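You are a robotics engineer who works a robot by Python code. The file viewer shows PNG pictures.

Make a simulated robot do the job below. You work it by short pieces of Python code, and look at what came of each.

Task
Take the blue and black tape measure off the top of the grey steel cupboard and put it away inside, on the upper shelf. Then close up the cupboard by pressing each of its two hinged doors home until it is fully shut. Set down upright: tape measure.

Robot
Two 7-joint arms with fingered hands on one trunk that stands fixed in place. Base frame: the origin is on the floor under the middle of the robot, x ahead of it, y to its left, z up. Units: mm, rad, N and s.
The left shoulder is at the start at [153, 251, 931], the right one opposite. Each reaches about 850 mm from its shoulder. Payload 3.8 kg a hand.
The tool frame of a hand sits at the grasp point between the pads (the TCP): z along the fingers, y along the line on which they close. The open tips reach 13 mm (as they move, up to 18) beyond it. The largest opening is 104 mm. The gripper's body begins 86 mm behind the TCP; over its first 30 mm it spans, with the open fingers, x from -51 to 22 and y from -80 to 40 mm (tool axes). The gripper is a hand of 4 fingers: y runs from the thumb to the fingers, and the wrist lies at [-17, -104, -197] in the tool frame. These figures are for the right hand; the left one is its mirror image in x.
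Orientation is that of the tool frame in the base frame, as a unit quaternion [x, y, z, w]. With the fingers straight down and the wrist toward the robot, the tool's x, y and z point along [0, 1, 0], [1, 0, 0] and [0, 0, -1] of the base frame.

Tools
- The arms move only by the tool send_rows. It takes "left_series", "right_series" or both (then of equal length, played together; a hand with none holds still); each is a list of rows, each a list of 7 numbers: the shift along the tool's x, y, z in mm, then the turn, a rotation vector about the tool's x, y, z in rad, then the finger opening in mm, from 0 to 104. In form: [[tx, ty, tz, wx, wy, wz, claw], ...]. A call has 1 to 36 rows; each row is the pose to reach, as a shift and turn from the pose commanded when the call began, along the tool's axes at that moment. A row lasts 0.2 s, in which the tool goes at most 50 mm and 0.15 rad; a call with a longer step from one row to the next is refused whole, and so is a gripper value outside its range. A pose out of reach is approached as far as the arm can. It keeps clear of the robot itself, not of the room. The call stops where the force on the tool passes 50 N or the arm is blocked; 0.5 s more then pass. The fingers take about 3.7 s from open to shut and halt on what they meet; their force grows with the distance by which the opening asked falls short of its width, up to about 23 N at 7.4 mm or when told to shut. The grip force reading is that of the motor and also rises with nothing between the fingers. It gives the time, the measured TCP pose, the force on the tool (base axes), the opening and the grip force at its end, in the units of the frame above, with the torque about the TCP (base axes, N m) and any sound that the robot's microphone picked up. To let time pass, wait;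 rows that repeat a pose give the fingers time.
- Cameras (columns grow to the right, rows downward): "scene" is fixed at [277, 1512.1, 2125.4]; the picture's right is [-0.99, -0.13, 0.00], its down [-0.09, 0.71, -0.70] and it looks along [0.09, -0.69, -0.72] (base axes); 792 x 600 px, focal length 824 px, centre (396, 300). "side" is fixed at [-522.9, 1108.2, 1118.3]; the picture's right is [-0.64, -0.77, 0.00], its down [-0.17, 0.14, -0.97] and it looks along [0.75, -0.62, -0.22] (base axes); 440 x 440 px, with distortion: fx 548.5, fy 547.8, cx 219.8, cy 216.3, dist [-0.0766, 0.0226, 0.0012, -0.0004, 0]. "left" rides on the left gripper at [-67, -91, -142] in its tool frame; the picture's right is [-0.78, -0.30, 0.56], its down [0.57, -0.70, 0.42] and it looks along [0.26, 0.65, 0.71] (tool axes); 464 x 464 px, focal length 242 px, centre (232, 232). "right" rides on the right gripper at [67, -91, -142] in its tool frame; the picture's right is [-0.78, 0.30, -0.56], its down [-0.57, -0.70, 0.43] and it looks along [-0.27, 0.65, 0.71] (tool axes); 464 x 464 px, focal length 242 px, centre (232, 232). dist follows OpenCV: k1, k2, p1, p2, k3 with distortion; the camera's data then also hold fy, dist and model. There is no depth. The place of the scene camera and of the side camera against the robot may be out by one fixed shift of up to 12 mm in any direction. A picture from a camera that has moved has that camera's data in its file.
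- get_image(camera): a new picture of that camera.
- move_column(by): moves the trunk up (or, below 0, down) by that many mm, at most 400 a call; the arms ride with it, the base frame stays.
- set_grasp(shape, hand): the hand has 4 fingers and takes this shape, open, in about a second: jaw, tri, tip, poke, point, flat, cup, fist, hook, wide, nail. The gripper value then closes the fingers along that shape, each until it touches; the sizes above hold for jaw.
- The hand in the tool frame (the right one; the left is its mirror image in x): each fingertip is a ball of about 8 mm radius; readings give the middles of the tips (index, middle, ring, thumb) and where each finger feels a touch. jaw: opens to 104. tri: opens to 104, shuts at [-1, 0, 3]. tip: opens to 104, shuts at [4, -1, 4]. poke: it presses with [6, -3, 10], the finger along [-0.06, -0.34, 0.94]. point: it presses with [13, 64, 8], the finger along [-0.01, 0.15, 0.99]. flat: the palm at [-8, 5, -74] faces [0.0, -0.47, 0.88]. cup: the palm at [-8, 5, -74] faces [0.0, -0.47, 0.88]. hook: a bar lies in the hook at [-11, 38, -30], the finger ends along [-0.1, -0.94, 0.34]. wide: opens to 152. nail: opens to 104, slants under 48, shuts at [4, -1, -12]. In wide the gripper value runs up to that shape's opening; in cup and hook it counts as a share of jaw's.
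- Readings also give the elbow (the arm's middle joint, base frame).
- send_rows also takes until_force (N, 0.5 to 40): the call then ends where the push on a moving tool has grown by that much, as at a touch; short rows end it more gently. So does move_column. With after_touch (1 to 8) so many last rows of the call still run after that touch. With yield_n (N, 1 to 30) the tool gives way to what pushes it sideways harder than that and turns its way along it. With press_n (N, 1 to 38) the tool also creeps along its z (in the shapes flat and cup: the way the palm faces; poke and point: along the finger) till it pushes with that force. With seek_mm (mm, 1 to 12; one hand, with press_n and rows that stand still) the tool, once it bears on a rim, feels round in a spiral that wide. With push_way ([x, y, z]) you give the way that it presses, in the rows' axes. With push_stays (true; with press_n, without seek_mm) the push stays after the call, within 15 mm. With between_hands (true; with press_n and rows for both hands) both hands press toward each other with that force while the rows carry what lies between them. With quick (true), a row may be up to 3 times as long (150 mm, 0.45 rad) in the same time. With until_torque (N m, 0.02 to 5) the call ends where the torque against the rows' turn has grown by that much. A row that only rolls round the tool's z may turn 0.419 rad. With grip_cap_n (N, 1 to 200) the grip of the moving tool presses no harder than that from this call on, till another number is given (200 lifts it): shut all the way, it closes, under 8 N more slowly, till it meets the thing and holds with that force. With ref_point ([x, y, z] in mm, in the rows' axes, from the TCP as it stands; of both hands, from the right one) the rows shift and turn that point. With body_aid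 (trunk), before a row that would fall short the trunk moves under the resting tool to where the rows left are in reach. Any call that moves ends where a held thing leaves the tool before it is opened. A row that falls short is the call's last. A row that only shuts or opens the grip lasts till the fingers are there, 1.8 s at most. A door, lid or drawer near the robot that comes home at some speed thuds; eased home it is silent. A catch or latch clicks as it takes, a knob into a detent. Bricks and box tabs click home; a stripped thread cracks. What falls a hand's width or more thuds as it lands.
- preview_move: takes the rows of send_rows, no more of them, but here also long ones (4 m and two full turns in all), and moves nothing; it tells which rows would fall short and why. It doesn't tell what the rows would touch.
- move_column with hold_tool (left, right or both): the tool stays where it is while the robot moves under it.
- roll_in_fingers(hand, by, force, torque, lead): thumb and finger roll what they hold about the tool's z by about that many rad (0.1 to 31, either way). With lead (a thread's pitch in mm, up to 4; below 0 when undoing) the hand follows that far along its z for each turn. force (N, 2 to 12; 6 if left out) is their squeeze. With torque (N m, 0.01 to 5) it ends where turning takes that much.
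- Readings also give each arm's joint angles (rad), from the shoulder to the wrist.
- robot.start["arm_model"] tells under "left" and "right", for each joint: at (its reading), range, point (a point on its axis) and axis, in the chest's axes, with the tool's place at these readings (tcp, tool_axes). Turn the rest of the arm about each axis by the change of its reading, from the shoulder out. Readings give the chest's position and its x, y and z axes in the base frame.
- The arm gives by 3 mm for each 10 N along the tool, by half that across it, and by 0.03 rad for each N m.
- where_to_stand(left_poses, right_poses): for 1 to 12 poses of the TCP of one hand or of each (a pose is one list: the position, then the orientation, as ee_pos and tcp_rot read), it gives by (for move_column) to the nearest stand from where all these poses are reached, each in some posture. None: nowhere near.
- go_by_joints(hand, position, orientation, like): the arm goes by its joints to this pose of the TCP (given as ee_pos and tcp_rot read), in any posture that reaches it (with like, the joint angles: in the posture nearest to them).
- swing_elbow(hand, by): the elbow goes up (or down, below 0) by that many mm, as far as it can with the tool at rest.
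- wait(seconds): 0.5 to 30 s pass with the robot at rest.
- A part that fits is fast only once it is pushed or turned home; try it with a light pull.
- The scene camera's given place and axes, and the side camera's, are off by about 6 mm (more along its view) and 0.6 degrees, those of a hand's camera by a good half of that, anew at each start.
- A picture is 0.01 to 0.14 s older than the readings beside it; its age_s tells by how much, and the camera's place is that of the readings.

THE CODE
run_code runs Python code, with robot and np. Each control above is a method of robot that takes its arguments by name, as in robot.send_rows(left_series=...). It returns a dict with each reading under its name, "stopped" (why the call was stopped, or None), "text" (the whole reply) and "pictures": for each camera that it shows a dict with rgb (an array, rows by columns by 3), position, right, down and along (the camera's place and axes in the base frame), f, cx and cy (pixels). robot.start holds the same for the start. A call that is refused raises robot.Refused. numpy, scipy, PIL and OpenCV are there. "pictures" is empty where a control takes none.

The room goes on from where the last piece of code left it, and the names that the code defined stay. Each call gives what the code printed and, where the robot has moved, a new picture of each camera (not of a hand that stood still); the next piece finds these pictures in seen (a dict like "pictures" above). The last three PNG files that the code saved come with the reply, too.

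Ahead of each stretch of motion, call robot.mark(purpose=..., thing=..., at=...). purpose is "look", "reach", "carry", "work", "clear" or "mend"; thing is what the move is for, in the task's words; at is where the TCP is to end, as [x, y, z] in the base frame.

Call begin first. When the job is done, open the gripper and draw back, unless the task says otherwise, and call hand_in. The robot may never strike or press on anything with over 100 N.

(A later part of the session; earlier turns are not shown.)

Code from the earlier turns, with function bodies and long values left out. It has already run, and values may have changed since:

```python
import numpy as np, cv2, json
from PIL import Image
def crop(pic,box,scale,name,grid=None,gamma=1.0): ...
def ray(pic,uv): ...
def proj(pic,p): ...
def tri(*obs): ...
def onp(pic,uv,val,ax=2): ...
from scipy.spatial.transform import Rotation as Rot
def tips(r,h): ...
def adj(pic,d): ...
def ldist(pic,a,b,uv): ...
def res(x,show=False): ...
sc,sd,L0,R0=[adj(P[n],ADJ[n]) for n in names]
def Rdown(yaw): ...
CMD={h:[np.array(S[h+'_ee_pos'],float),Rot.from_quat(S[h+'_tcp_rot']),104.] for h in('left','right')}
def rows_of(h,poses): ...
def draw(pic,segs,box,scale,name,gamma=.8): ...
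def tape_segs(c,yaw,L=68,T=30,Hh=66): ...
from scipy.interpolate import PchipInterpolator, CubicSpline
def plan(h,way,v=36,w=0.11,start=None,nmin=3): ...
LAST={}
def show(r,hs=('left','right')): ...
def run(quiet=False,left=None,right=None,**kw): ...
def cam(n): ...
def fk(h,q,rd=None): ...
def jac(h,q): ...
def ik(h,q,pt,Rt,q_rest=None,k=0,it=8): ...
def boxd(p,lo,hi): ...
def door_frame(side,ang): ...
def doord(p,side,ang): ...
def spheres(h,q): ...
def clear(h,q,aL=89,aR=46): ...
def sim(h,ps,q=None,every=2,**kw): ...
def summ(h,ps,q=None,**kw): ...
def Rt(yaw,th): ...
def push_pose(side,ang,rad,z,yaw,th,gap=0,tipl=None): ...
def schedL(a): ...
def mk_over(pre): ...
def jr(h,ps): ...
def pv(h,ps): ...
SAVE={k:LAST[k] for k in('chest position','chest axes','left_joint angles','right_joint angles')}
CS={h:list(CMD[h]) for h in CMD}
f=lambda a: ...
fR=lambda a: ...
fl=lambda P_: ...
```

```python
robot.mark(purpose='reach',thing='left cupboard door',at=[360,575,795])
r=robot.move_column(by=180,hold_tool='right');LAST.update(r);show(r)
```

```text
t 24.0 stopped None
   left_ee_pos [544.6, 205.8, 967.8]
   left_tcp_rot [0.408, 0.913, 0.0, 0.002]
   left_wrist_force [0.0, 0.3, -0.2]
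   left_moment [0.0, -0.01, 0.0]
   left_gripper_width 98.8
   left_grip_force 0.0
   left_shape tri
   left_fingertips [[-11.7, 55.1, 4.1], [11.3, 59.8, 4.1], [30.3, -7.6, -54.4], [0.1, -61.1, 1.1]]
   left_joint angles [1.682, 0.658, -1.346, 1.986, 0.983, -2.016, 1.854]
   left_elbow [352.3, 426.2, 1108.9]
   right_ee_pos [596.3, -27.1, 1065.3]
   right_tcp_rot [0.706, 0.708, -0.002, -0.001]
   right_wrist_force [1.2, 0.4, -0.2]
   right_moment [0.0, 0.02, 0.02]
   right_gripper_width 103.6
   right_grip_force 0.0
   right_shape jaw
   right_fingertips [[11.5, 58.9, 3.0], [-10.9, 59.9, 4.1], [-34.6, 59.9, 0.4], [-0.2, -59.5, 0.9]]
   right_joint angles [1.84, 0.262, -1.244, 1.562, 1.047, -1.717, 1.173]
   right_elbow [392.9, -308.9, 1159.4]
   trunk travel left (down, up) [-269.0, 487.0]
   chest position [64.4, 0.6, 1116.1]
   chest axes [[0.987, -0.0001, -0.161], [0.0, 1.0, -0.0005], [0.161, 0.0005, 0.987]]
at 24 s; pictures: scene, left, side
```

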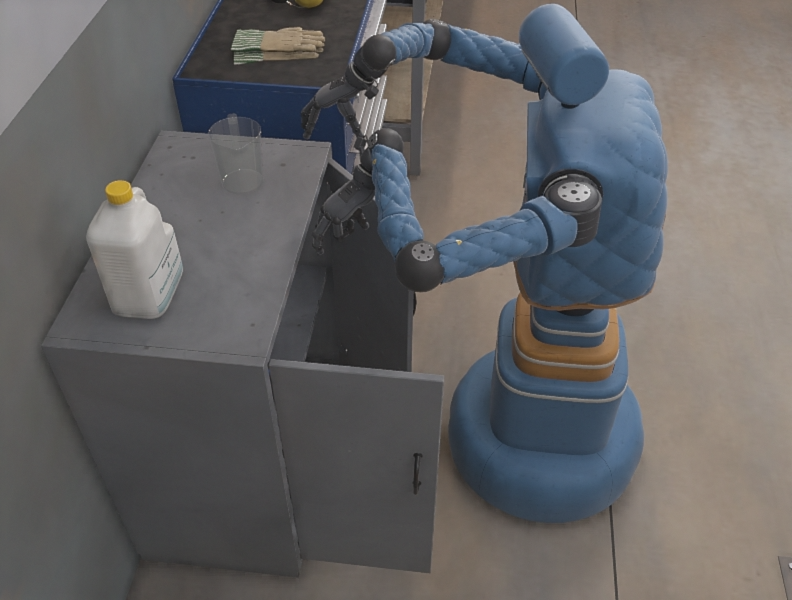

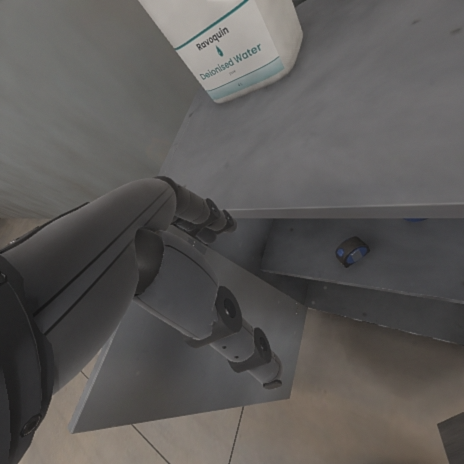

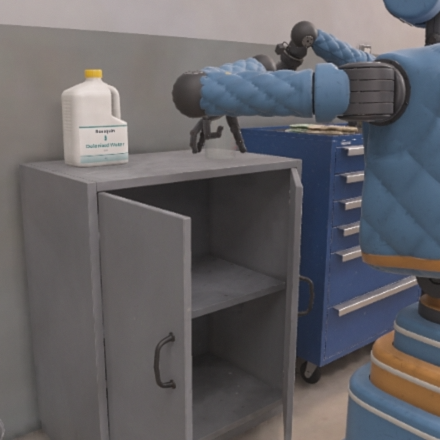

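```python
CMD['left']=[np.array([544.8,206,968.]),Rdown(41.9),104.];CMD['right']=[np.array([596.3,-27,1065.5]),Rdown(0.1),104.]
s2,d2=cam('scene'),cam('side')
crop(d2,(270,145,330,205),12,'a.png',10)
def dense(h,ps):
    q=np.array(LAST[h+'_joint angles']);Q=[]
    for p,R_,g in ps:
        q=ik(h,q,p,R_,it=4);Q.append(q)
    return np.array(Q)
for rad,z,ys,ts in[(260,810,[-10,-42,-55],[48,32,25]),(260,810,[-10,-40,-55],[38,20,18]),(260,810,[0,-30,-55],[38,20,18]),(260,810,[0,-25,-50],[40,20,20]),(260,810,[-20,-50,-60],[55,42,30]),(260,810,[-15,-45,-60],[60,48,30])]:
    f=lambda a:(np.interp(a,[0,45,90],ys),np.interp(a,[0,45,90],ts))
    pre=push_pose('L',89,rad,z,*f(89),gap=25)
    ps=plan('left',[((500,370,960),Rt(0,5),104),((425,510,945),Rt(-32,12),104),(np.r_[pre[0][:2]+[10,8],890],Rt(ys[2]+5,ts[2]-3),104),pre])+[push_pose('L',a,rad,z,*f(a)) for a in np.linspace(89,0,20)]
    Q=dense('left',ps)
    print(ys,ts,Q.min(0).round(2),Q.max(0).round(2),'step',np.abs(np.diff(Q,axis=0)).max(0).round(2),pv('left',ps))
for rad,z,ys,ts in[(260,810,[15,50],[48,22]),(270,810,[15,46],[48,25])]:
    fR=lambda a:(np.interp(a,[0,46],ys),np.interp(a,[0,46],ts))
    pre=push_pose('R',46,rad,z,*fR(46),gap=20)
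    ps=plan('right',[((460,-80,975),Rt(28,12),104),pre])+[push_pose('R',a,rad,z,*fR(a)) for a in np.linspace(46,0,15)]
    print('  R',*jr('right',ps),pv('right',ps))
```

```text
[-10, -42, -55] [48, 32, 25] [ 1.54  0.68 -2.59  1.1   0.95 -1.99 -2.16] [ 2.41  2.03 -1.3   2.53  2.88  1.22  1.81] step [0.63 0.72 0.18 0.54 0.46 0.34 0.57] left hand would fall short: row 26, 27, 28, 29, 30, 31, 32, 33, 34, 35, 36 (row 26: joint 3, 5 at its end (1 is at the shoulder); short by 21.0 mm and 0.017 rad; another posture of the arm reaches the last pose; with body_aid the robot looks for a place from which the rows are in reach)
[-10, -40, -55] [38, 20, 18] [-0.76  0.68 -2.57  1.24  0.95 -1.98 -2.18] [2.08 1.87 0.48 2.51 2.88 0.59 1.81] step [2.84 0.23 3.05 0.38 0.27 0.17 0.62] every row is in reach
[0, -30, -55] [38, 20, 18] [ 1.33  0.68 -2.08  1.24  0.95 -1.98 -2.  ] [ 1.68  1.89 -1.3   2.27  2.87  1.15  1.81] step [0.11 0.13 0.14 0.17 0.27 0.16 0.38] every row is in reach
[0, -25, -50] [40, 20, 20] [ 1.33  0.68 -2.17  1.3   0.95 -1.98 -1.97] [ 1.74  1.94 -1.3   2.31  2.88  1.17  1.81] step [0.11 0.13 0.15 0.14 0.26 0.16 0.37] every row is in reach
[-20, -50, -60] [55, 42, 30] [-0.13  0.53 -2.42  0.84  0.95 -1.98 -2.62] [ 1.73  1.87 -0.2   2.23  2.88 -0.13  1.81] step [0.51 0.3  0.75 0.19 0.26 0.26 0.36] left hand would fall short: row 17, 18, 19, 20, 21, 22, 23, 24, 25, 26, 27, 28, 29, 30, 31, 32, 33, 34, 35, 36 (row 17: joint 3, 5 at its end (1 is at the shoulder); short by 20.0 mm and 0.017 rad; another posture of the arm reaches the last pose; with body_aid the robot looks for a place from which the rows are in reach)
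[-15, -45, -60] [60, 48, 30] [-0.2   0.34 -2.4   0.84  0.95 -1.98 -2.71] [ 1.73  1.87 -0.1   2.23  2.88 -0.21  1.81] step [0.62 0.37 0.82 0.19 0.26 0.3  0.36] left hand would fall short: row 17, 18, 19, 20, 21, 22, 23, 24, 25, 26, 27, 28, 29, 30, 31, 32, 33, 34, 35, 36 (row 17: joint 3, 5 at its end (1 is at the shoulder); short by 20.0 mm and 0.017 rad; another posture of the arm reaches the last pose; with body_aid the robot looks for a place from which the rows are in reach)
  R [ 0.7   0.18 -1.51  1.54 -0.88 -1.7   0.94] [ 1.82  1.   -1.22  2.53  1.04 -0.67  1.49] [[255.0, -282.0, 843.0], [387.0, -15.0, 821.0]] right hand would fall short: row 9, 10 (row 9: joint 4 at its end (1 is at the shoulder); short by 31.0 mm and 0.07 rad; another posture of the arm reaches the last pose; with body_aid the robot looks for a place from which the rows are in reach)
  R [ 0.75  0.17 -1.52  1.52 -0.86 -1.7   1.05] [ 1.82  0.97 -1.22  2.53  1.04 -0.76  1.53] [[268.0, -277.0, 852.0], [387.0, -5.0, 821.0]] right hand would fall short: row 8, 9, 10, 11, 12 (row 8: joint 4 at its end (1 is at the shoulder); short by 12.0 mm and 0.017 rad; another posture of the arm reaches the last pose; with body_aid the robot looks for a place from which the rows are in reach)
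at 24 s; pictures: scene, side, a.png
```

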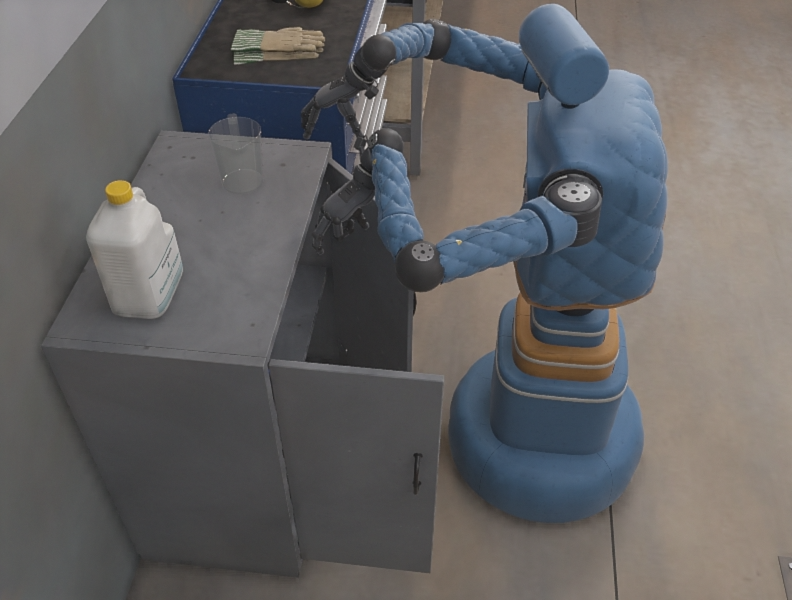

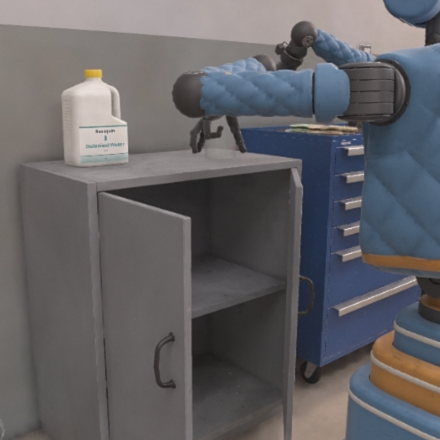

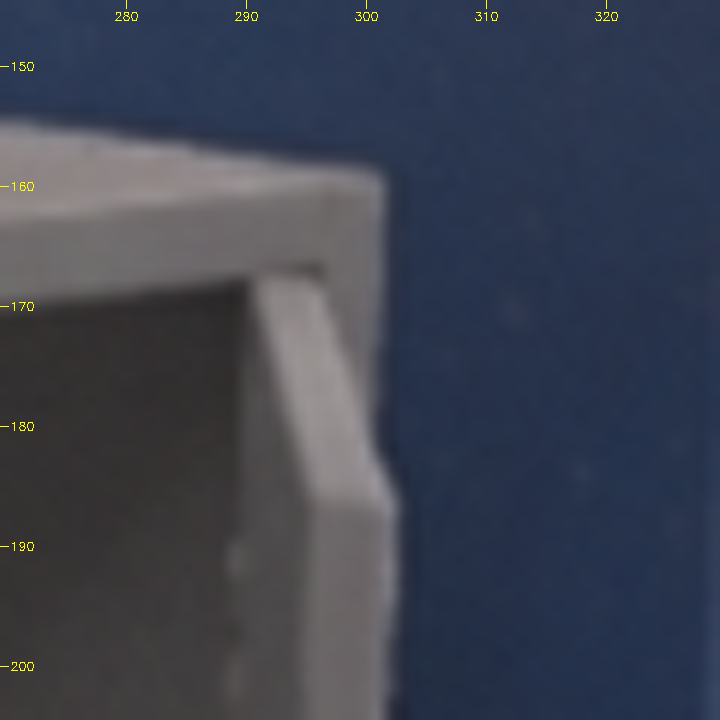

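```python
f=lambda a:(np.interp(a,[0,45,90],[0,-28,-54]),float(PchipInterpolator([-5,0,45,95],[42,40,20,16])(a)))
TL=[[-12,57,3.5],[11.1,60,4.2]]
def arc_angles(a0,a1,vmax,nin=4,nout=8,vend=.3):
    n=nin+nout
    while True:
        v=np.array([min(1,(i+1.5)/(nin+.5),vend+(1-vend)*(n-1-i)/nout) for i in range(n)])
        if v.sum()*vmax>=a0-a1:break
        n+=1
    return a0-(a0-a1)*np.cumsum(v)/v.sum()
pre=push_pose('L',93.5,260,810,*f(93.5),tipl=TL)
ps=plan('left',[((500,370,958),Rt(0,5),104),((425,510,940),Rt(-32,10),104),(np.r_[pre[0][:2]+[10,10],885],Rt(-49,14),104),pre])
A=arc_angles(93.5,5,4.8)
arc=[push_pose('L',a,260,810,*f(a),tipl=TL) for a in A]
print(len(ps),len(arc),pre[0],A.round(1))
q=sim('left',ps)
for a,pz in zip(A,arc):
    print(int(a),end=' ');q=sim('left',[pz],q=q,aL=min(a,89))
print('tips over the door',[int(doord(p+R_.apply(LAST['left_fingertips']),'L',89.3).min()-8) for p,R_,g in ps])
print(pv('left',ps+arc))
```

```text
20 23 [354.537 579.622 797.571] [91.9 89.3 85.5 80.8 76.  71.2 66.4 61.6 56.9 52.1 47.3 42.5 37.7 33.  28.2 23.8 19.9 16.4 13.2 10.6  8.3  6.4  5. ]
0 [544. 211. 968.] err 0 el [ 348.  430. 1107.] [ 1.68  0.68 -1.35  1.98  0.97 -1.98  1.81] {}
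2 [538. 249. 967.] err 0 el [ 312.  475. 1107.] [ 1.67  0.86 -1.34  2.09  0.95 -1.83  1.62] {}
4 [525. 297. 964.] err 0 el [ 250.  525. 1106.] [ 1.64  1.1  -1.32  2.19  0.95 -1.59  1.35] {}
6 [508. 346. 960.] err 0 el [ 177.  559. 1109.] [ 1.6   1.35 -1.3   2.23  1.03 -1.29  1.02] {}
8 [489. 398. 956.] err 0 el [ 106.  573. 1117.] [ 1.56  1.58 -1.31  2.18  1.23 -0.99  0.59] {}
10 [460. 453. 950.] err 0 el [  50.  572. 1126.] [ 1.53  1.76 -1.35  2.06  1.65 -0.8  -0.04] {}
12 [427. 506. 941.] err 0 el [  21.  568. 1127.] [ 1.57  1.85 -1.44  1.87  2.11 -0.85 -0.72] {}
14 [385. 568. 915.] err 0 el [  16.  568. 1119.] [ 1.63  1.86 -1.6   1.58  2.42 -1.09 -1.3 ] {}
16 [361. 589. 867.] err 0 el [  30.  570. 1111.] [ 1.65  1.81 -1.78  1.39  2.59 -1.2  -1.64] {'Ld': (78, 'hand')}
18 [355. 582. 807.] err 0 el [  53.  573. 1104.] [ 1.63  1.73 -1.99  1.31  2.76 -1.15 -1.89] {'Ld': (48, 'hand')}
19 [355. 580. 798.] err 0 el [  57.  573. 1103.] [ 1.63  1.72 -2.03  1.31  2.8  -1.14 -1.92] {'Ld': (44, 'hand')}
91 0 [354. 572. 798.] err 0 el [  53.  573. 1104.] [ 1.63  1.73 -2.02  1.35  2.78 -1.12 -1.91] {'Ld': (37, 'hand')}
89 0 [353. 559. 798.] err 0 el [  44.  572. 1105.] [ 1.62  1.76 -2.01  1.42  2.76 -1.07 -1.88] {'Ld': (24, 'hand')}
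85 0 [351. 541. 797.] err 0 el [  30.  570. 1107.] [ 1.62  1.8  -2.    1.53  2.74 -0.98 -1.83] {'Ld': (24, 'hand')}
80 0 [350. 517. 797.] err 0 el [  15.  568. 1110.] [ 1.6   1.85 -1.99  1.66  2.72 -0.86 -1.78] {'Ld': (24, 'hand')}
75 0 [352. 493. 797.] err 0 el [   6.  565. 1112.] [ 1.59  1.88 -1.99  1.78  2.7  -0.74 -1.72] {'Ld': (25, 'hand')}
71 0 [355. 470. 797.] err 0 el [   1.  564. 1114.] [ 1.57  1.9  -1.99  1.88  2.68 -0.61 -1.67] {'Ld': (26, 'hand')}
66 0 [360. 447. 796.] err 0 el [   0.  564. 1116.] [ 1.55  1.9  -1.99  1.98  2.66 -0.48 -1.62] {'Ld': (26, 'hand')}
61 0 [368. 424. 796.] err 0 el [   5.  565. 1117.] [ 1.52  1.88 -1.99  2.06  2.65 -0.35 -1.57] {'Ld': (27, 'hand')}
56 0 [377. 403. 795.] err 0 el [  14.  567. 1118.] [ 1.48  1.85 -1.98  2.13  2.63 -0.21 -1.51] {'Ld': (27, 'hand')}
52 0 [387. 382. 795.] err 0 el [  30.  570. 1119.] [ 1.41  1.81 -1.94  2.19  2.61 -0.07 -1.45] {'Ld': (28, 'hand')}
47 0 [400. 362. 794.] err 0 el [  52.  573. 1120.] [ 1.26  1.74 -1.81  2.23  2.63  0.08 -1.42] {'Ld': (28, 'hand')}
42 0 [414. 343. 793.] err 0 el [  73.  574. 1114.] [ 1.11  1.68 -1.68  2.27  2.72  0.22 -1.47] {'Ld': (29, 'hand')}
37 0 [429. 326. 792.] err 0 el [  92.  573. 1101.] [ 1.09  1.6  -1.66  2.29  2.77  0.35 -1.49] {'Ld': (29, 'hand')}
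32 0 [446. 310. 790.] err 0 el [ 113.  571. 1086.] [ 1.1   1.52 -1.66  2.29  2.76  0.48 -1.46] {'Ld': (31, 'hand')}
28 0 [464. 295. 788.] err 0 el [ 135.  566. 1069.] [ 1.09  1.44 -1.66  2.28  2.74  0.6  -1.43] {'Ld': (32, 'hand')}
23 0 [482. 283. 786.] err 0 el [ 155.  559. 1054.] [ 1.08  1.36 -1.66  2.25  2.72  0.7  -1.4 ] {'Ld': (34, 'hand')}
19 0 [499. 273. 784.] err 0 el [ 172.  551. 1040.] [ 1.07  1.29 -1.65  2.22  2.69  0.79 -1.37] {'Ld': (35, 'hand')}
16 0 [515. 265. 782.] err 0 el [ 186.  543. 1027.] [ 1.06  1.22 -1.64  2.19  2.67  0.85 -1.35] {'Ld': (37, 'hand')}
13 0 [528. 260. 781.] err 0 el [ 198.  535. 1017.] [ 1.05  1.17 -1.63  2.15  2.65  0.91 -1.33] {'Ld': (38, 'hand')}
10 0 [541. 255. 780.] err 0 el [ 208.  528. 1008.] [ 1.05  1.12 -1.62  2.12  2.64  0.95 -1.32] {'Ld': (39, 'hand')}
8 0 [551. 252. 779.] err 0 el [ 216.  521. 1001.] [ 1.04  1.08 -1.61  2.08  2.63  0.98 -1.31] {'Ld': (40, 'hand'), 'top': (85, 'hand')}
6 0 [560. 250. 778.] err 0 el [222. 515. 996.] [ 1.04  1.05 -1.6   2.06  2.62  1.   -1.3 ] {'Ld': (40, 'hand'), 'top': (78, 'hand')}
5 0 [566. 248. 777.] err 0 el [227. 511. 991.] [ 1.04  1.03 -1.6   2.03  2.61  1.02 -1.3 ] {'Ld': (41, 'hand'), 'top': (73, 'hand')}
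tips over the door [233, 223, 205, 188, 171, 154, 138, 122, 97, 72, 56, 50, 54, 52, 40, 35, 28, 24, 19, 17]
every row is in reach
at 24 s; pictures: scene, side
```

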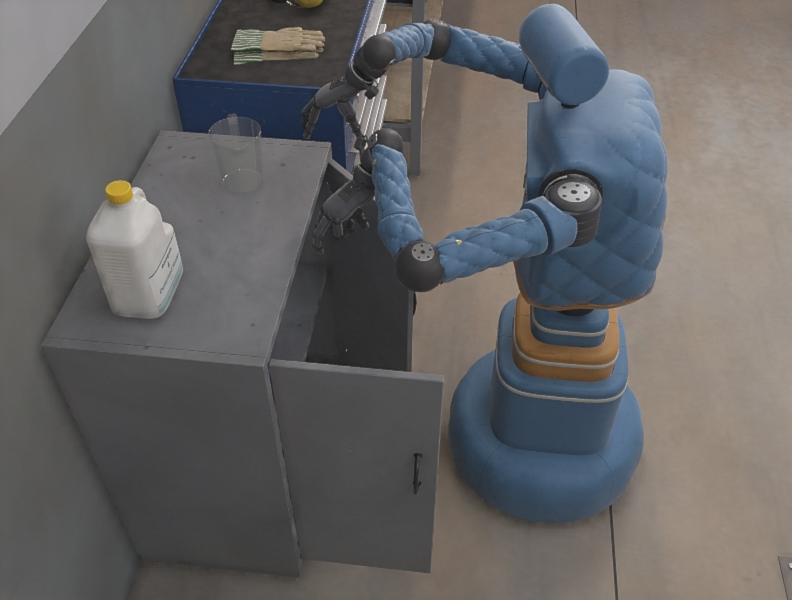

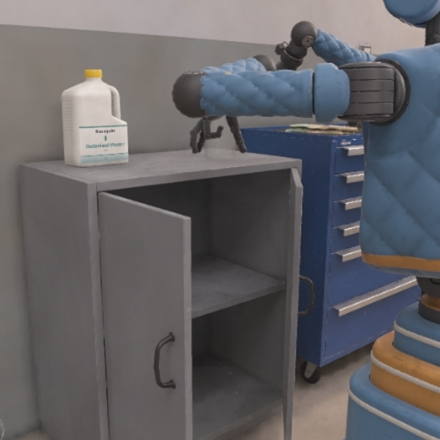

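```python
robot.mark(purpose='reach',thing='left cupboard door',at=[float(v) for v in pre[0].round()])
r=run(left=ps)
print(pv('left',arc))
```

```text
t 28.7 stopped None
   left_ee_pos [353.3, 580.0, 798.6]
   left_tcp_rot [0.941, 0.308, 0.044, 0.13]
   left_wrist_force [0.6, 0.6, 0.2]
   left_moment [-0.02, 0.0, 0.04]
   left_gripper_width 99.4
   left_grip_force 0.0
   left_shape tri
   left_fingertips [[-11.0, 56.6, 3.9], [11.3, 59.8, 4.1], [30.3, -7.6, -54.4], [0.1, -61.1, 1.1]]
   left_joint angles [1.822, 1.756, -2.152, 1.337, 2.707, -1.14, -1.868]
   left_elbow [43.6, 573.0, 1096.3]
   left joints allow a turn about the tool's z of [1.571, -1.222]
   trunk travel left (down, up) [-269.0, 487.0]
   chest position [61.7, 1.9, 1118.5]
   chest axes [[0.9874, -0.0003, -0.1584], [0.0, 1.0, -0.0017], [0.1584, 0.0017, 0.9874]]
every row is in reach
at 29 s; pictures: scene, left, side
```

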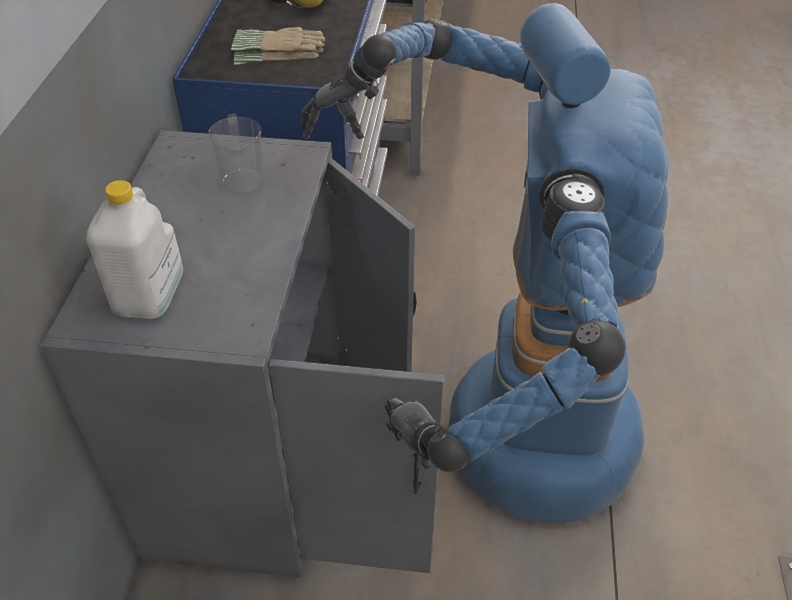

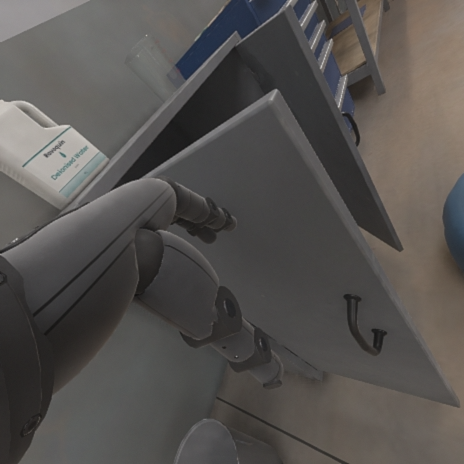

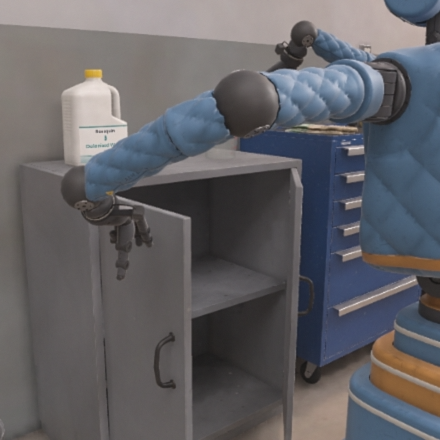

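```python
endL=push_pose('L',0,260,810,*f(0),tipl=TL)
robot.mark(purpose='work',thing='left cupboard door',at=[float(v) for v in endL[0].round()])
r=run(left=arc)
print(tips(r,'left'))
```

```text
t 34.5 stopped None
   left_ee_pos [566.0, 247.4, 776.4]
   left_tcp_rot [0.687, 0.65, 0.224, 0.235]
   left_wrist_force [-0.1, 0.2, 0.1]
   left_moment [0.03, 0.02, -0.01]
   left_gripper_width 100.3
   left_grip_force 0.0
   left_shape tri
   left_fingertips [[-11.2, 59.3, 2.8], [11.3, 59.8, 4.1], [30.3, -7.6, -54.4], [0.1, -61.1, 1.1]]
   left_joint angles [0.895, 1.026, -1.431, 2.044, 2.602, 0.993, -1.377]
   left_elbow [210.2, 511.8, 978.5]
   left joints allow a turn about the tool's z of [5.236, -2.618]
   trunk travel left (down, up) [-269.0, 487.0]
   chest position [63.0, 0.5, 1117.8]
   chest axes [[0.9872, -0.0002, -0.1593], [0.0, 1.0, -0.0009], [0.1593, 0.0009, 0.9872]]
   heard click
[[613.831 233.493 810.585]
 [616.249 255.897 809.917]
 [528.297 279.717 814.732]
 [518.538 250.179 738.006]]
at 34 s; pictures: scene, left, side
```

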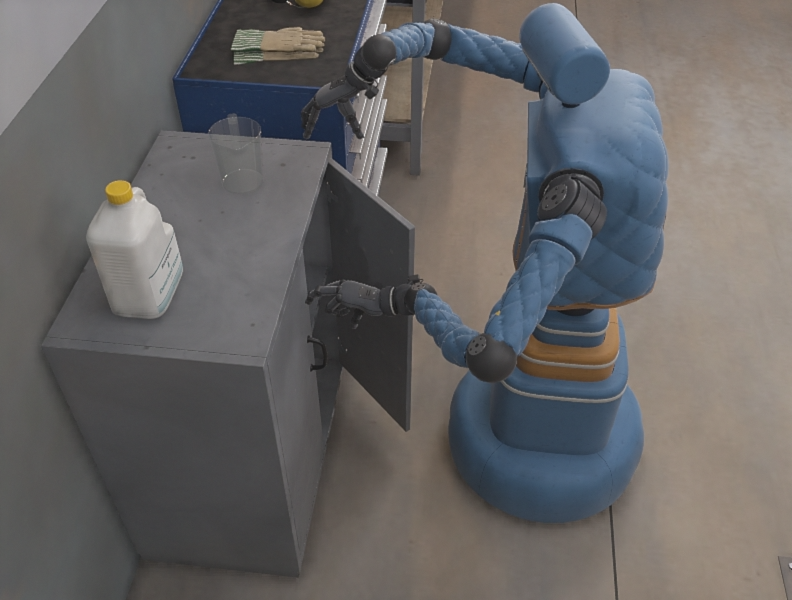

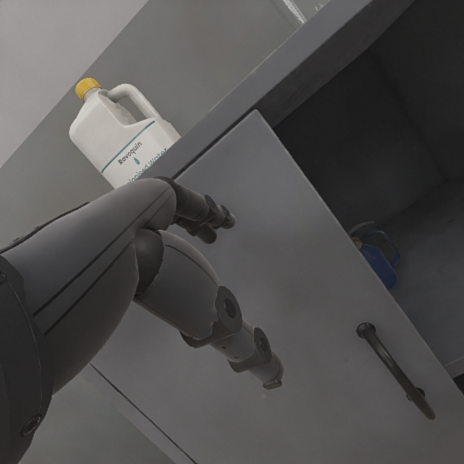

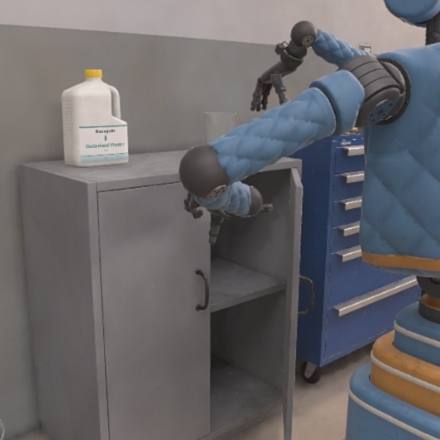

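```python
L4=cam('left')
print('corner',tri((L4,(256,109)),(cam('scene'),(303,247))),onp(L4,(256,109),875))
p0=CMD['left'][0];pe=endL[0]+[10,0,0]
ss=[.14,.29,.43,.55,.65,.72,.79,.86,.93,1]
ps=[(p0+(pe-p0)*s,Rt(np.interp(s,[0,.6],[f(5)[0],0]),np.interp(s,[0,.6],[f(5)[1],40])),104) for s in ss]
r=run(left=ps,until_force=8)
print(tips(r,'left'))
```

```text
corner (array([644.8, 153.2, 874. ]), [1.2, 1.2]) [657.4 152.1 875. ]
t 36.8 stopped stopped in row 9 (left hand): the force on the tool changed by as much as was asked; the commanded pose now lies on the row's line, as far along as the tool got
   left_ee_pos [589.6, 245.2, 774.6]
   left_tcp_rot [0.664, 0.665, 0.242, 0.242]
   left_wrist_force [-2.5, 0.4, 0.5]
   left_moment [-0.01, -0.15, 0.06]
   left_gripper_width 98.7
   left_grip_force 0.0
   left_shape tri
   left_fingertips [[-11.5, 56.7, 3.0], [10.8, 59.6, 3.6], [30.3, -7.6, -54.4], [0.1, -61.1, 1.1]]
   left_touch [None, [11.2, 63.3, 11.4], None, None]
   left_joint angles [0.899, 0.949, -1.408, 1.958, 2.585, 1.028, -1.365]
   left_elbow [222.9, 492.1, 963.9]
   left joints allow a turn about the tool's z of [5.236, -3.316]
   trunk travel left (down, up) [-269.0, 487.0]
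   chest position [62.8, 0.4, 1117.8]
   chest axes [[0.9873, -0.0003, -0.1591], [0.0001, 1.0, -0.0008], [0.1591, 0.0008, 0.9873]]
   stopped in row 9 (left hand) the force on the tool changed by as much as was asked; the commanded pose now lies on the row's line, as far along as the tool got
[[634.965 233.777 808.771]
 [637.542 256.081 810.165]
 [548.756 275.464 811.358]
 [543.517 245.219 734.466]]
at 37 s; pictures: scene, left, side
```

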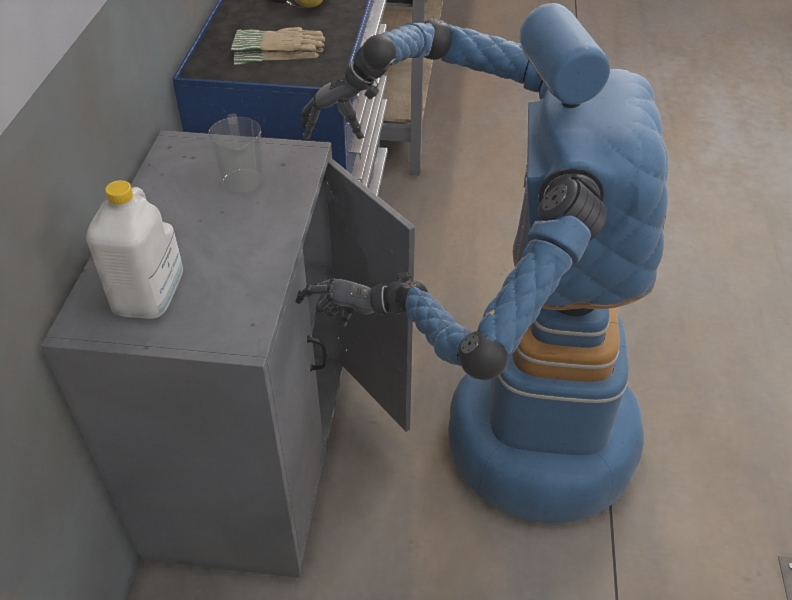

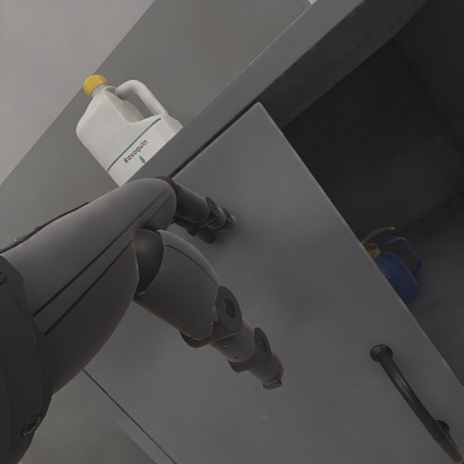

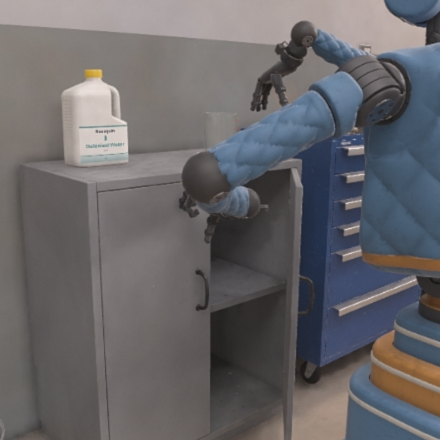

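```python
CMD['left'][1]=Rt(0,40)
t_,e_=tri((s2,(414,226)),(d2,(302.5,186)));aR=np.degrees(np.arctan2(646.5-t_[0],t_[1]+203));print(t_,e_,aR)
for rad,z,ys,ts in[(245,800,[15,52],[40,16]),(235,790,[15,50],[40,16]),(245,780,[15,50],[40,16]),(225,800,[12,48],[40,17]),(250,800,[10,30],[40,18])]:
    fR=lambda a:(np.interp(a,[0,46],ys),np.interp(a,[0,46],ts))
    pre=push_pose('R',aR+4.5,rad,z,*fR(46))
    ps=plan('right',[((490,-75,985),Rt(ys[1]*.55,4),104),(np.r_[pre[0][:2]+[8,-8],885],Rt(ys[1]*.9,10),104),pre])
    arc=[push_pose('R',a,rad,z,*fR(a)) for a in np.linspace(aR,0,15)]
    print(rad,z,ys,ts,pre[0].round(),*jr('right',ps+arc),pv('right',ps+arc))
    print('   ',summ('right',ps,aL=0,aR=aR)[0],[int(doord(p+R_.apply(LAST['right_fingertips']),'R',aR).min()-8) for p,R_,g in ps])
```

```text
[402.1  42.7 871.3] [0.5, 0.5] 44.848022161436106
245 800 [15, 52] [40, 16] [410. -89. 786.] [ 0.67  0.2  -1.41  1.58 -0.65 -1.7   0.68] [ 1.82  0.99 -1.13  2.45  1.07 -0.7   1.25] [[247.0, -290.0, 842.0], [391.0, -29.0, 847.0]] every row is in reach
    {'Rd': (41, 'hand', 11)} [178, 168, 151, 135, 117, 93, 67, 40, 19, 15, 15, 13, 12]
235 790 [15, 50] [40, 16] [416. -93. 776.] [ 0.65  0.23 -1.41  1.59 -0.67 -1.7   0.71] [ 1.82  1.   -1.12  2.44  1.07 -0.69  1.28] [[242.0, -298.0, 840.0], [391.0, -39.0, 837.0]] every row is in reach
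    {'Rd': (40, 'hand', 12)} [177, 167, 149, 133, 113, 88, 61, 34, 15, 15, 15, 13, 12]
245 780 [15, 50] [40, 16] [409. -87. 766.] [ 0.65  0.19 -1.44  1.57 -0.7  -1.7   0.74] [ 1.82  0.98 -1.13  2.46  1.07 -0.7   1.31] [[242.0, -287.0, 838.0], [391.0, -29.0, 827.0]] every row is in reach
    {'Rd': (41, 'hand', 13)} [177, 167, 151, 135, 118, 95, 71, 45, 24, 15, 16, 15, 14, 13]
225 800 [12, 48] [40, 17] [423. -98. 785.] [ 0.69  0.24 -1.4   1.59 -0.65 -1.7   0.75] [ 1.82  1.01 -1.16  2.43  1.06 -0.7   1.3 ] [[250.0, -301.0, 846.0], [389.0, -36.0, 847.0]] every row is in reach
    {'Rd': (41, 'hand', 11)} [177, 167, 149, 133, 113, 89, 63, 36, 16, 15, 15, 13, 12]
250 800 [10, 30] [40, 18] [391. -70. 784.] [ 1.01  0.2  -1.69  1.57 -0.51 -1.7   1.16] [ 1.82  0.8  -1.24  2.53  1.05 -1.22  1.63] [[322.0, -288.0, 905.0], [388.0, -2.0, 847.0]] right hand would fall short: row 8, 9, 10, 11, 12, 13 (row 8: joint 4 at its end (1 is at the shoulder); short by 7.0 mm and 0.017 rad; another posture of the arm reaches the last pose; with body_aid the robot looks for a place from which the rows are in reach)
    {'Rd': (48, 'hand', 11)} [176, 163, 144, 128, 104, 81, 58, 36, 19, 17, 17, 17, 16]
at 37 s; pictures: scene, side
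```

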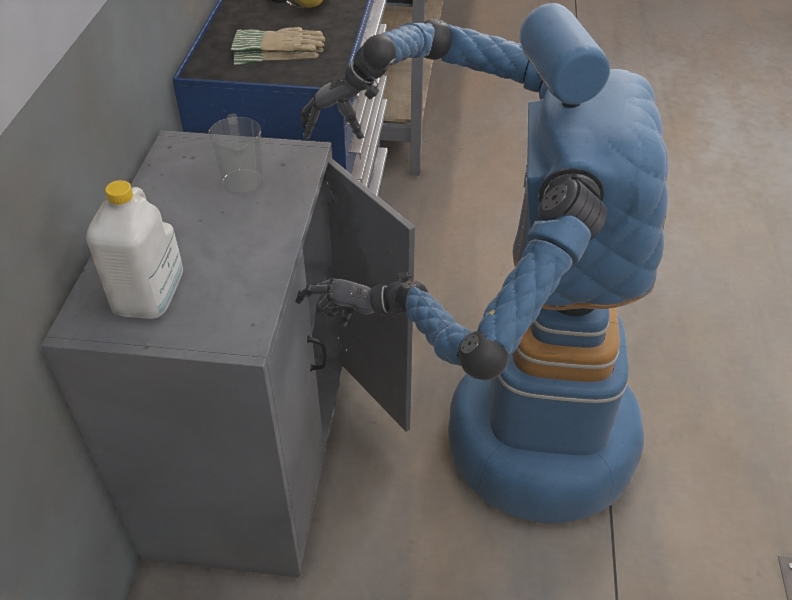

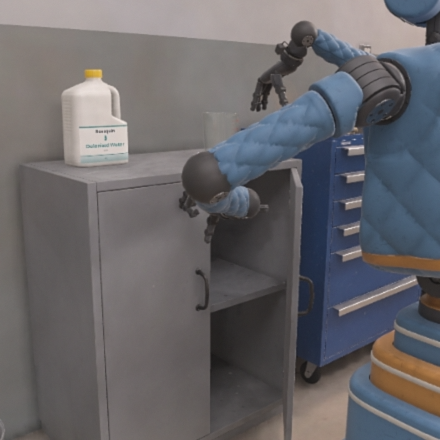

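```python
fR=lambda a:(np.interp(a,[0,46],[12,52]),np.interp(a,[0,46],[40,16]))
radR,zR=240,800
a0=aR+5.5
pre=push_pose('R',a0,radR,zR,*fR(46))
psR=plan('right',[((486,-80,985),Rt(29,4),104),(np.r_[pre[0][:2]+[6,-10],888],Rt(47,10),104),pre])
A=arc_angles(a0,5,3.8,nin=3,nout=7,vend=.3)
arcR=[push_pose('R',a,radR,zR,*fR(a)) for a in A]
psL=plan('left',[((560,262,776),Rt(-1,38),104),((510,345,790),Rt(-10,28),104)])
a,b=pv('left',psL),pv('right',psR+arcR);print(a,b,A.round(1))
Q=dense('right',psR+arcR);print(np.array([fk('right',q)[2][3] for q in Q]).round()[::3])
if a.startswith('every') and b.startswith('every'):
    robot.mark(purpose='clear',thing='left cupboard door',at=[510,345,790])
    r=run(left=psL)
    robot.mark(purpose='reach',thing='right cupboard door',at=[float(v) for v in pre[0].round()])
    r=run(right=psR)
    print(pv('right',arcR))
```

```text
every row is in reach every row is in reach [48.8 46.1 42.5 38.8 35.1 31.5 27.8 24.1 20.4 17.1 14.2 11.6  9.4  7.6  6.1  5. ]
[[ 393. -314. 1155.]
 [ 369. -392. 1116.]
 [ 314. -468. 1067.]
 [ 248. -510. 1020.]
 [ 228. -506.  983.]
 [ 244. -482.  960.]
 [ 246. -437.  910.]
 [ 244. -385.  871.]
 [ 242. -341.  851.]
 [ 242. -313.  843.]]
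t 38.5 stopped None
   left_ee_pos [511.1, 345.2, 791.4]
   left_tcp_rot [0.742, 0.625, 0.154, 0.186]
   left_wrist_force [-0.9, 0.1, -0.9]
   left_moment [0.02, -0.02, 0.01]
   left_gripper_width 99.1
   left_grip_force 0.0
   left_shape tri
   left_fingertips [[-12.3, 54.5, 4.1], [11.5, 60.7, 5.0], [30.3, -7.6, -54.4], [0.1, -61.1, 1.1]]
   left_joint angles [0.911, 1.429, -1.41, 2.147, 2.752, 0.586, -1.372]
   left_elbow [127.9, 565.8, 1068.3]
   left joints allow a turn about the tool's z of [4.538, -0.349]
   trunk travel left (down, up) [-269.0, 487.0]
   chest position [62.7, 0.8, 1117.8]
   chest axes [[0.9873, -0.0002, -0.1591], [0.0, 1.0, -0.0012], [0.1591, 0.0012, 0.9873]]
t 42.0 stopped None
   right_ee_pos [410.1, -93.9, 788.5]
   right_tcp_rot [0.323, 0.936, 0.131, 0.044]
   right_wrist_force [-0.2, -0.1, -0.1]
   right_moment [0.0, -0.01, 0.03]
   right_gripper_width 103.7
   right_grip_force 0.0
   right_shape jaw
   right_fingertips [[11.5, 58.9, 3.0], [-10.9, 59.9, 4.1], [-34.6, 59.9, 0.4], [-0.2, -59.5, 0.9]]
   right_joint angles [0.979, 1.002, -1.389, 2.339, 0.454, -0.702, 0.667]
   right_elbow [226.0, -508.1, 984.1]
   right joints allow a turn about the tool's z of [1.745, -0.524]
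   trunk travel left (down, up) [-269.0, 487.0]
   chest position [62.1, -0.1, 1118.3]
   chest axes [[0.9874, -0.0001, -0.1585], [0.0, 1.0, -0.0005], [0.1585, 0.0005, 0.9874]]
every row is in reach
at 42 s; pictures: scene, right, left, side
```

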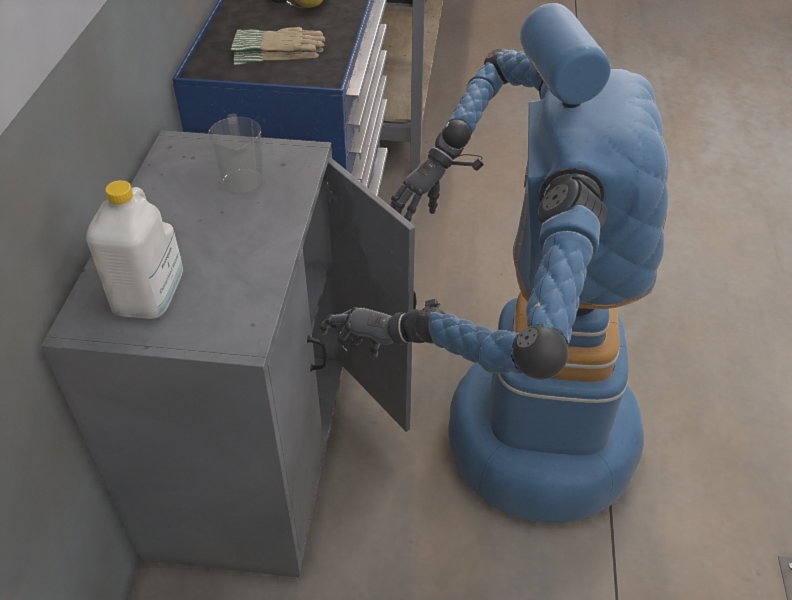

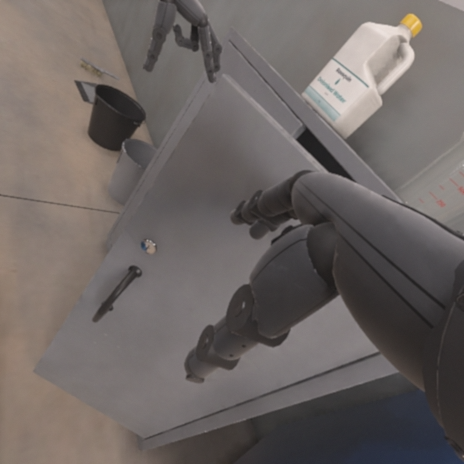

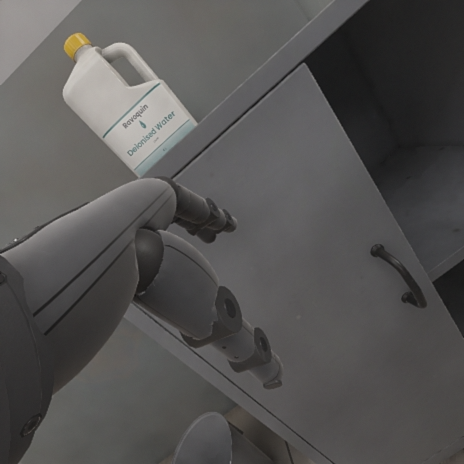

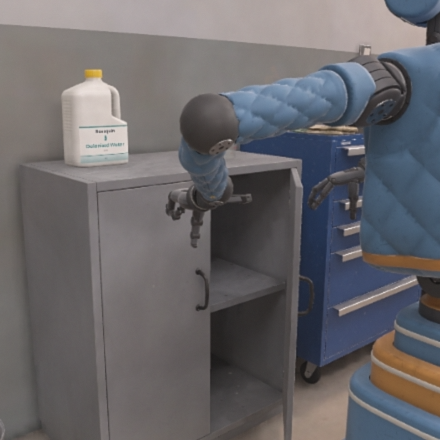

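```python
A=arc_angles(a0,2.5,3.8,nin=3,nout=7,vend=.3)
arcR=[push_pose('R',a,radR,zR,*fR(a)) for a in A]
endR=push_pose('R',0,radR,zR,*fR(0))
robot.mark(purpose='work',thing='right cupboard door',at=[float(v) for v in endR[0].round()])
r=run(right=arcR);print(tips(r,'right'))
if not r['stopped'] and np.linalg.norm(r['right_wrist_force'])<6:
    p0=CMD['right'][0];pe=endR[0]+[9,0,0]
    ps=[(p0+(pe-p0)*s,Rt(*fR(max(0,2.5*(1-2*s)))),104) for s in [.2,.36,.5,.62,.74,.87,1]]
    r=run(right=ps,until_force=8);print(tips(r,'right'))
```

```text
t 46.3 stopped None
   right_ee_pos [575.1, 35.6, 767.7]
   right_tcp_rot [0.581, 0.744, 0.26, 0.204]
   right_wrist_force [-0.5, 0.0, 0.9]
   right_moment [0.01, 0.02, 0.02]
   right_gripper_width 103.6
   right_grip_force 0.1
   right_shape jaw
   right_fingertips [[11.5, 58.9, 3.0], [-10.9, 59.9, 4.1], [-34.6, 59.9, 0.4], [-0.2, -59.5, 0.9]]
   right_joint angles [0.663, 0.229, -1.14, 1.709, -0.611, -0.988, 1.222]
   right_elbow [243.6, -301.4, 840.7]
   right joints allow a turn about the tool's z of [0.873, -1.92]
   trunk travel left (down, up) [-269.0, 487.0]
   chest position [62.5, 1.7, 1117.2]
   chest axes [[0.9873, -0.0002, -0.1591], [0.0, 1.0, -0.0013], [0.1591, 0.0013, 0.9873]]
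   heard click
[[618.793  58.395 802.076]
 [625.636  37.015 801.872]
 [629.128  13.464 804.798]
 [530.58   24.24  729.885]]
t 48.2 stopped stopped in row 7 (right hand): the force on the tool changed by as much as was asked; the commanded pose now lies on the row's line, as far along as the tool got
   right_ee_pos [586.8, 38.0, 766.8]
   right_tcp_rot [0.592, 0.728, 0.267, 0.22]
   right_wrist_force [-4.5, 0.5, -0.1]
   right_moment [-0.01, -0.19, -0.12]
   right_gripper_width 103.7
   right_grip_force 0.1
   right_shape jaw
   right_fingertips [[11.5, 58.9, 3.0], [-10.9, 59.9, 4.1], [-35.3, 58.5, 0.1], [-0.2, -59.5, 0.9]]
   right_touch [None, None, [-39.4, 63.2, 7.9], None]
   right_joint angles [0.658, 0.188, -1.127, 1.644, -0.693, -0.983, 1.269]
   right_elbow [244.3, -287.1, 838.9]
   right joints allow a turn about the tool's z of [0.873, -1.92]
   trunk travel left (down, up) [-268.0, 488.0]
   chest position [62.0, 1.7, 1117.2]
   chest axes [[0.9873, -0.0002, -0.1586], [0.0, 1.0, -0.0013], [0.1586, 0.0012, 0.9873]]
   stopped in row 7 (right hand) the force on the tool changed by as much as was asked; the commanded pose now lies on the row's line, as far along as the tool got
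[[630.225  58.871 802.704]
 [636.203  37.232 802.611]
 [637.553  12.605 804.847]
 [543.123  28.601 727.492]]
at 48 s; pictures: scene, right, side
```

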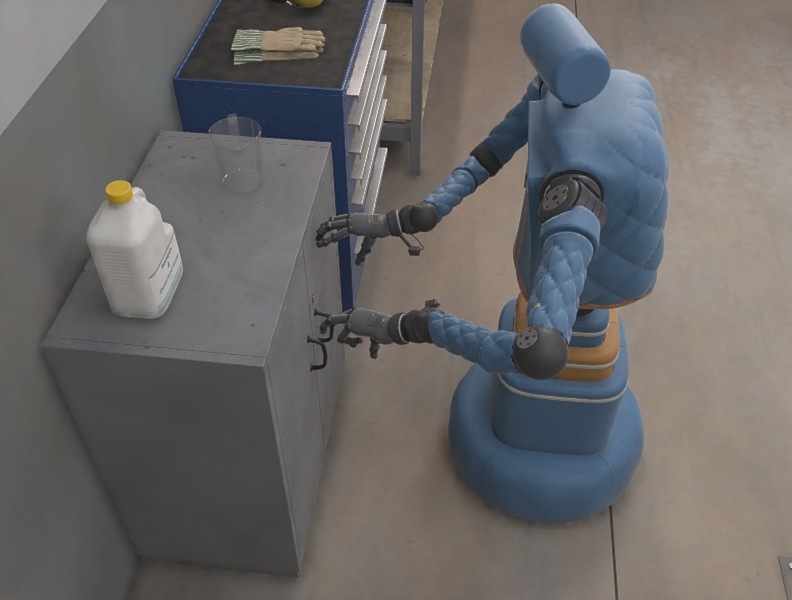

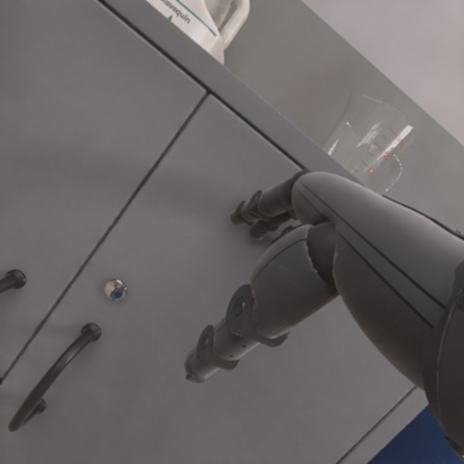

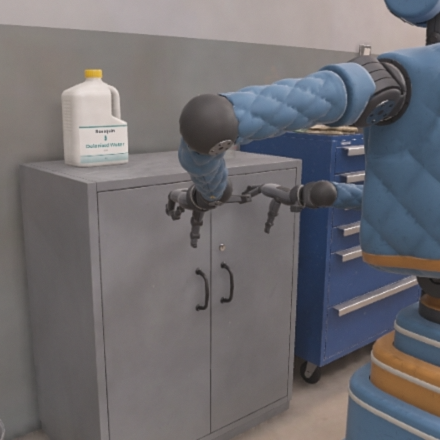

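```python
ps=plan('right',[((505,0,775),Rt(14,34),104)],v=28)
print(pv('right',ps))
robot.mark(purpose='clear',thing='right cupboard door',at=[505,0,775])
r=run(right=ps)
g=robot.get_image(camera='scene')['pictures']['scene']
d=np.abs(cv2.GaussianBlur(g['rgb'],(3,3),0).astype(int)-cv2.GaussianBlur(sc['rgb'],(3,3),0)).max(2)
Image.fromarray(np.clip(d*5,0,255).astype(np.uint8)).save('a.png')
crop(robot.get_image(camera='left')['pictures']['left'],(0,0,464,464),2,'b.png')
crop(robot.get_image(camera='side')['pictures']['side'],(60,130,330,440),3,'c.png')
```

```text
every row is in reach
t 49.8 stopped None
   right_ee_pos [506.1, -1.7, 774.2]
   right_tcp_rot [0.589, 0.755, 0.226, 0.178]
   right_wrist_force [-0.7, -0.3, -0.3]
   right_moment [-0.02, 0.0, -0.03]
   right_gripper_width 103.9
   right_grip_force 0.1
   right_shape jaw
   right_fingertips [[11.5, 58.9, 3.0], [-10.9, 59.9, 4.1], [-35.3, 58.5, 0.1], [-0.2, -59.5, 0.9]]
   right_joint angles [0.562, 0.368, -1.145, 2.014, -0.527, -1.15, 1.114]
   right_elbow [213.1, -340.8, 835.0]
   right joints allow a turn about the tool's z of [1.047, -1.92]
   trunk travel left (down, up) [-268.0, 488.0]
   chest position [62.4, 1.6, 1117.2]
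   chest axes [[0.9873, -0.0002, -0.1589], [0.0, 1.0, -0.0011], [0.1589, 0.0011, 0.9873]]
at 50 s; pictures: scene, right, side, a.png, b.png, c.png
```

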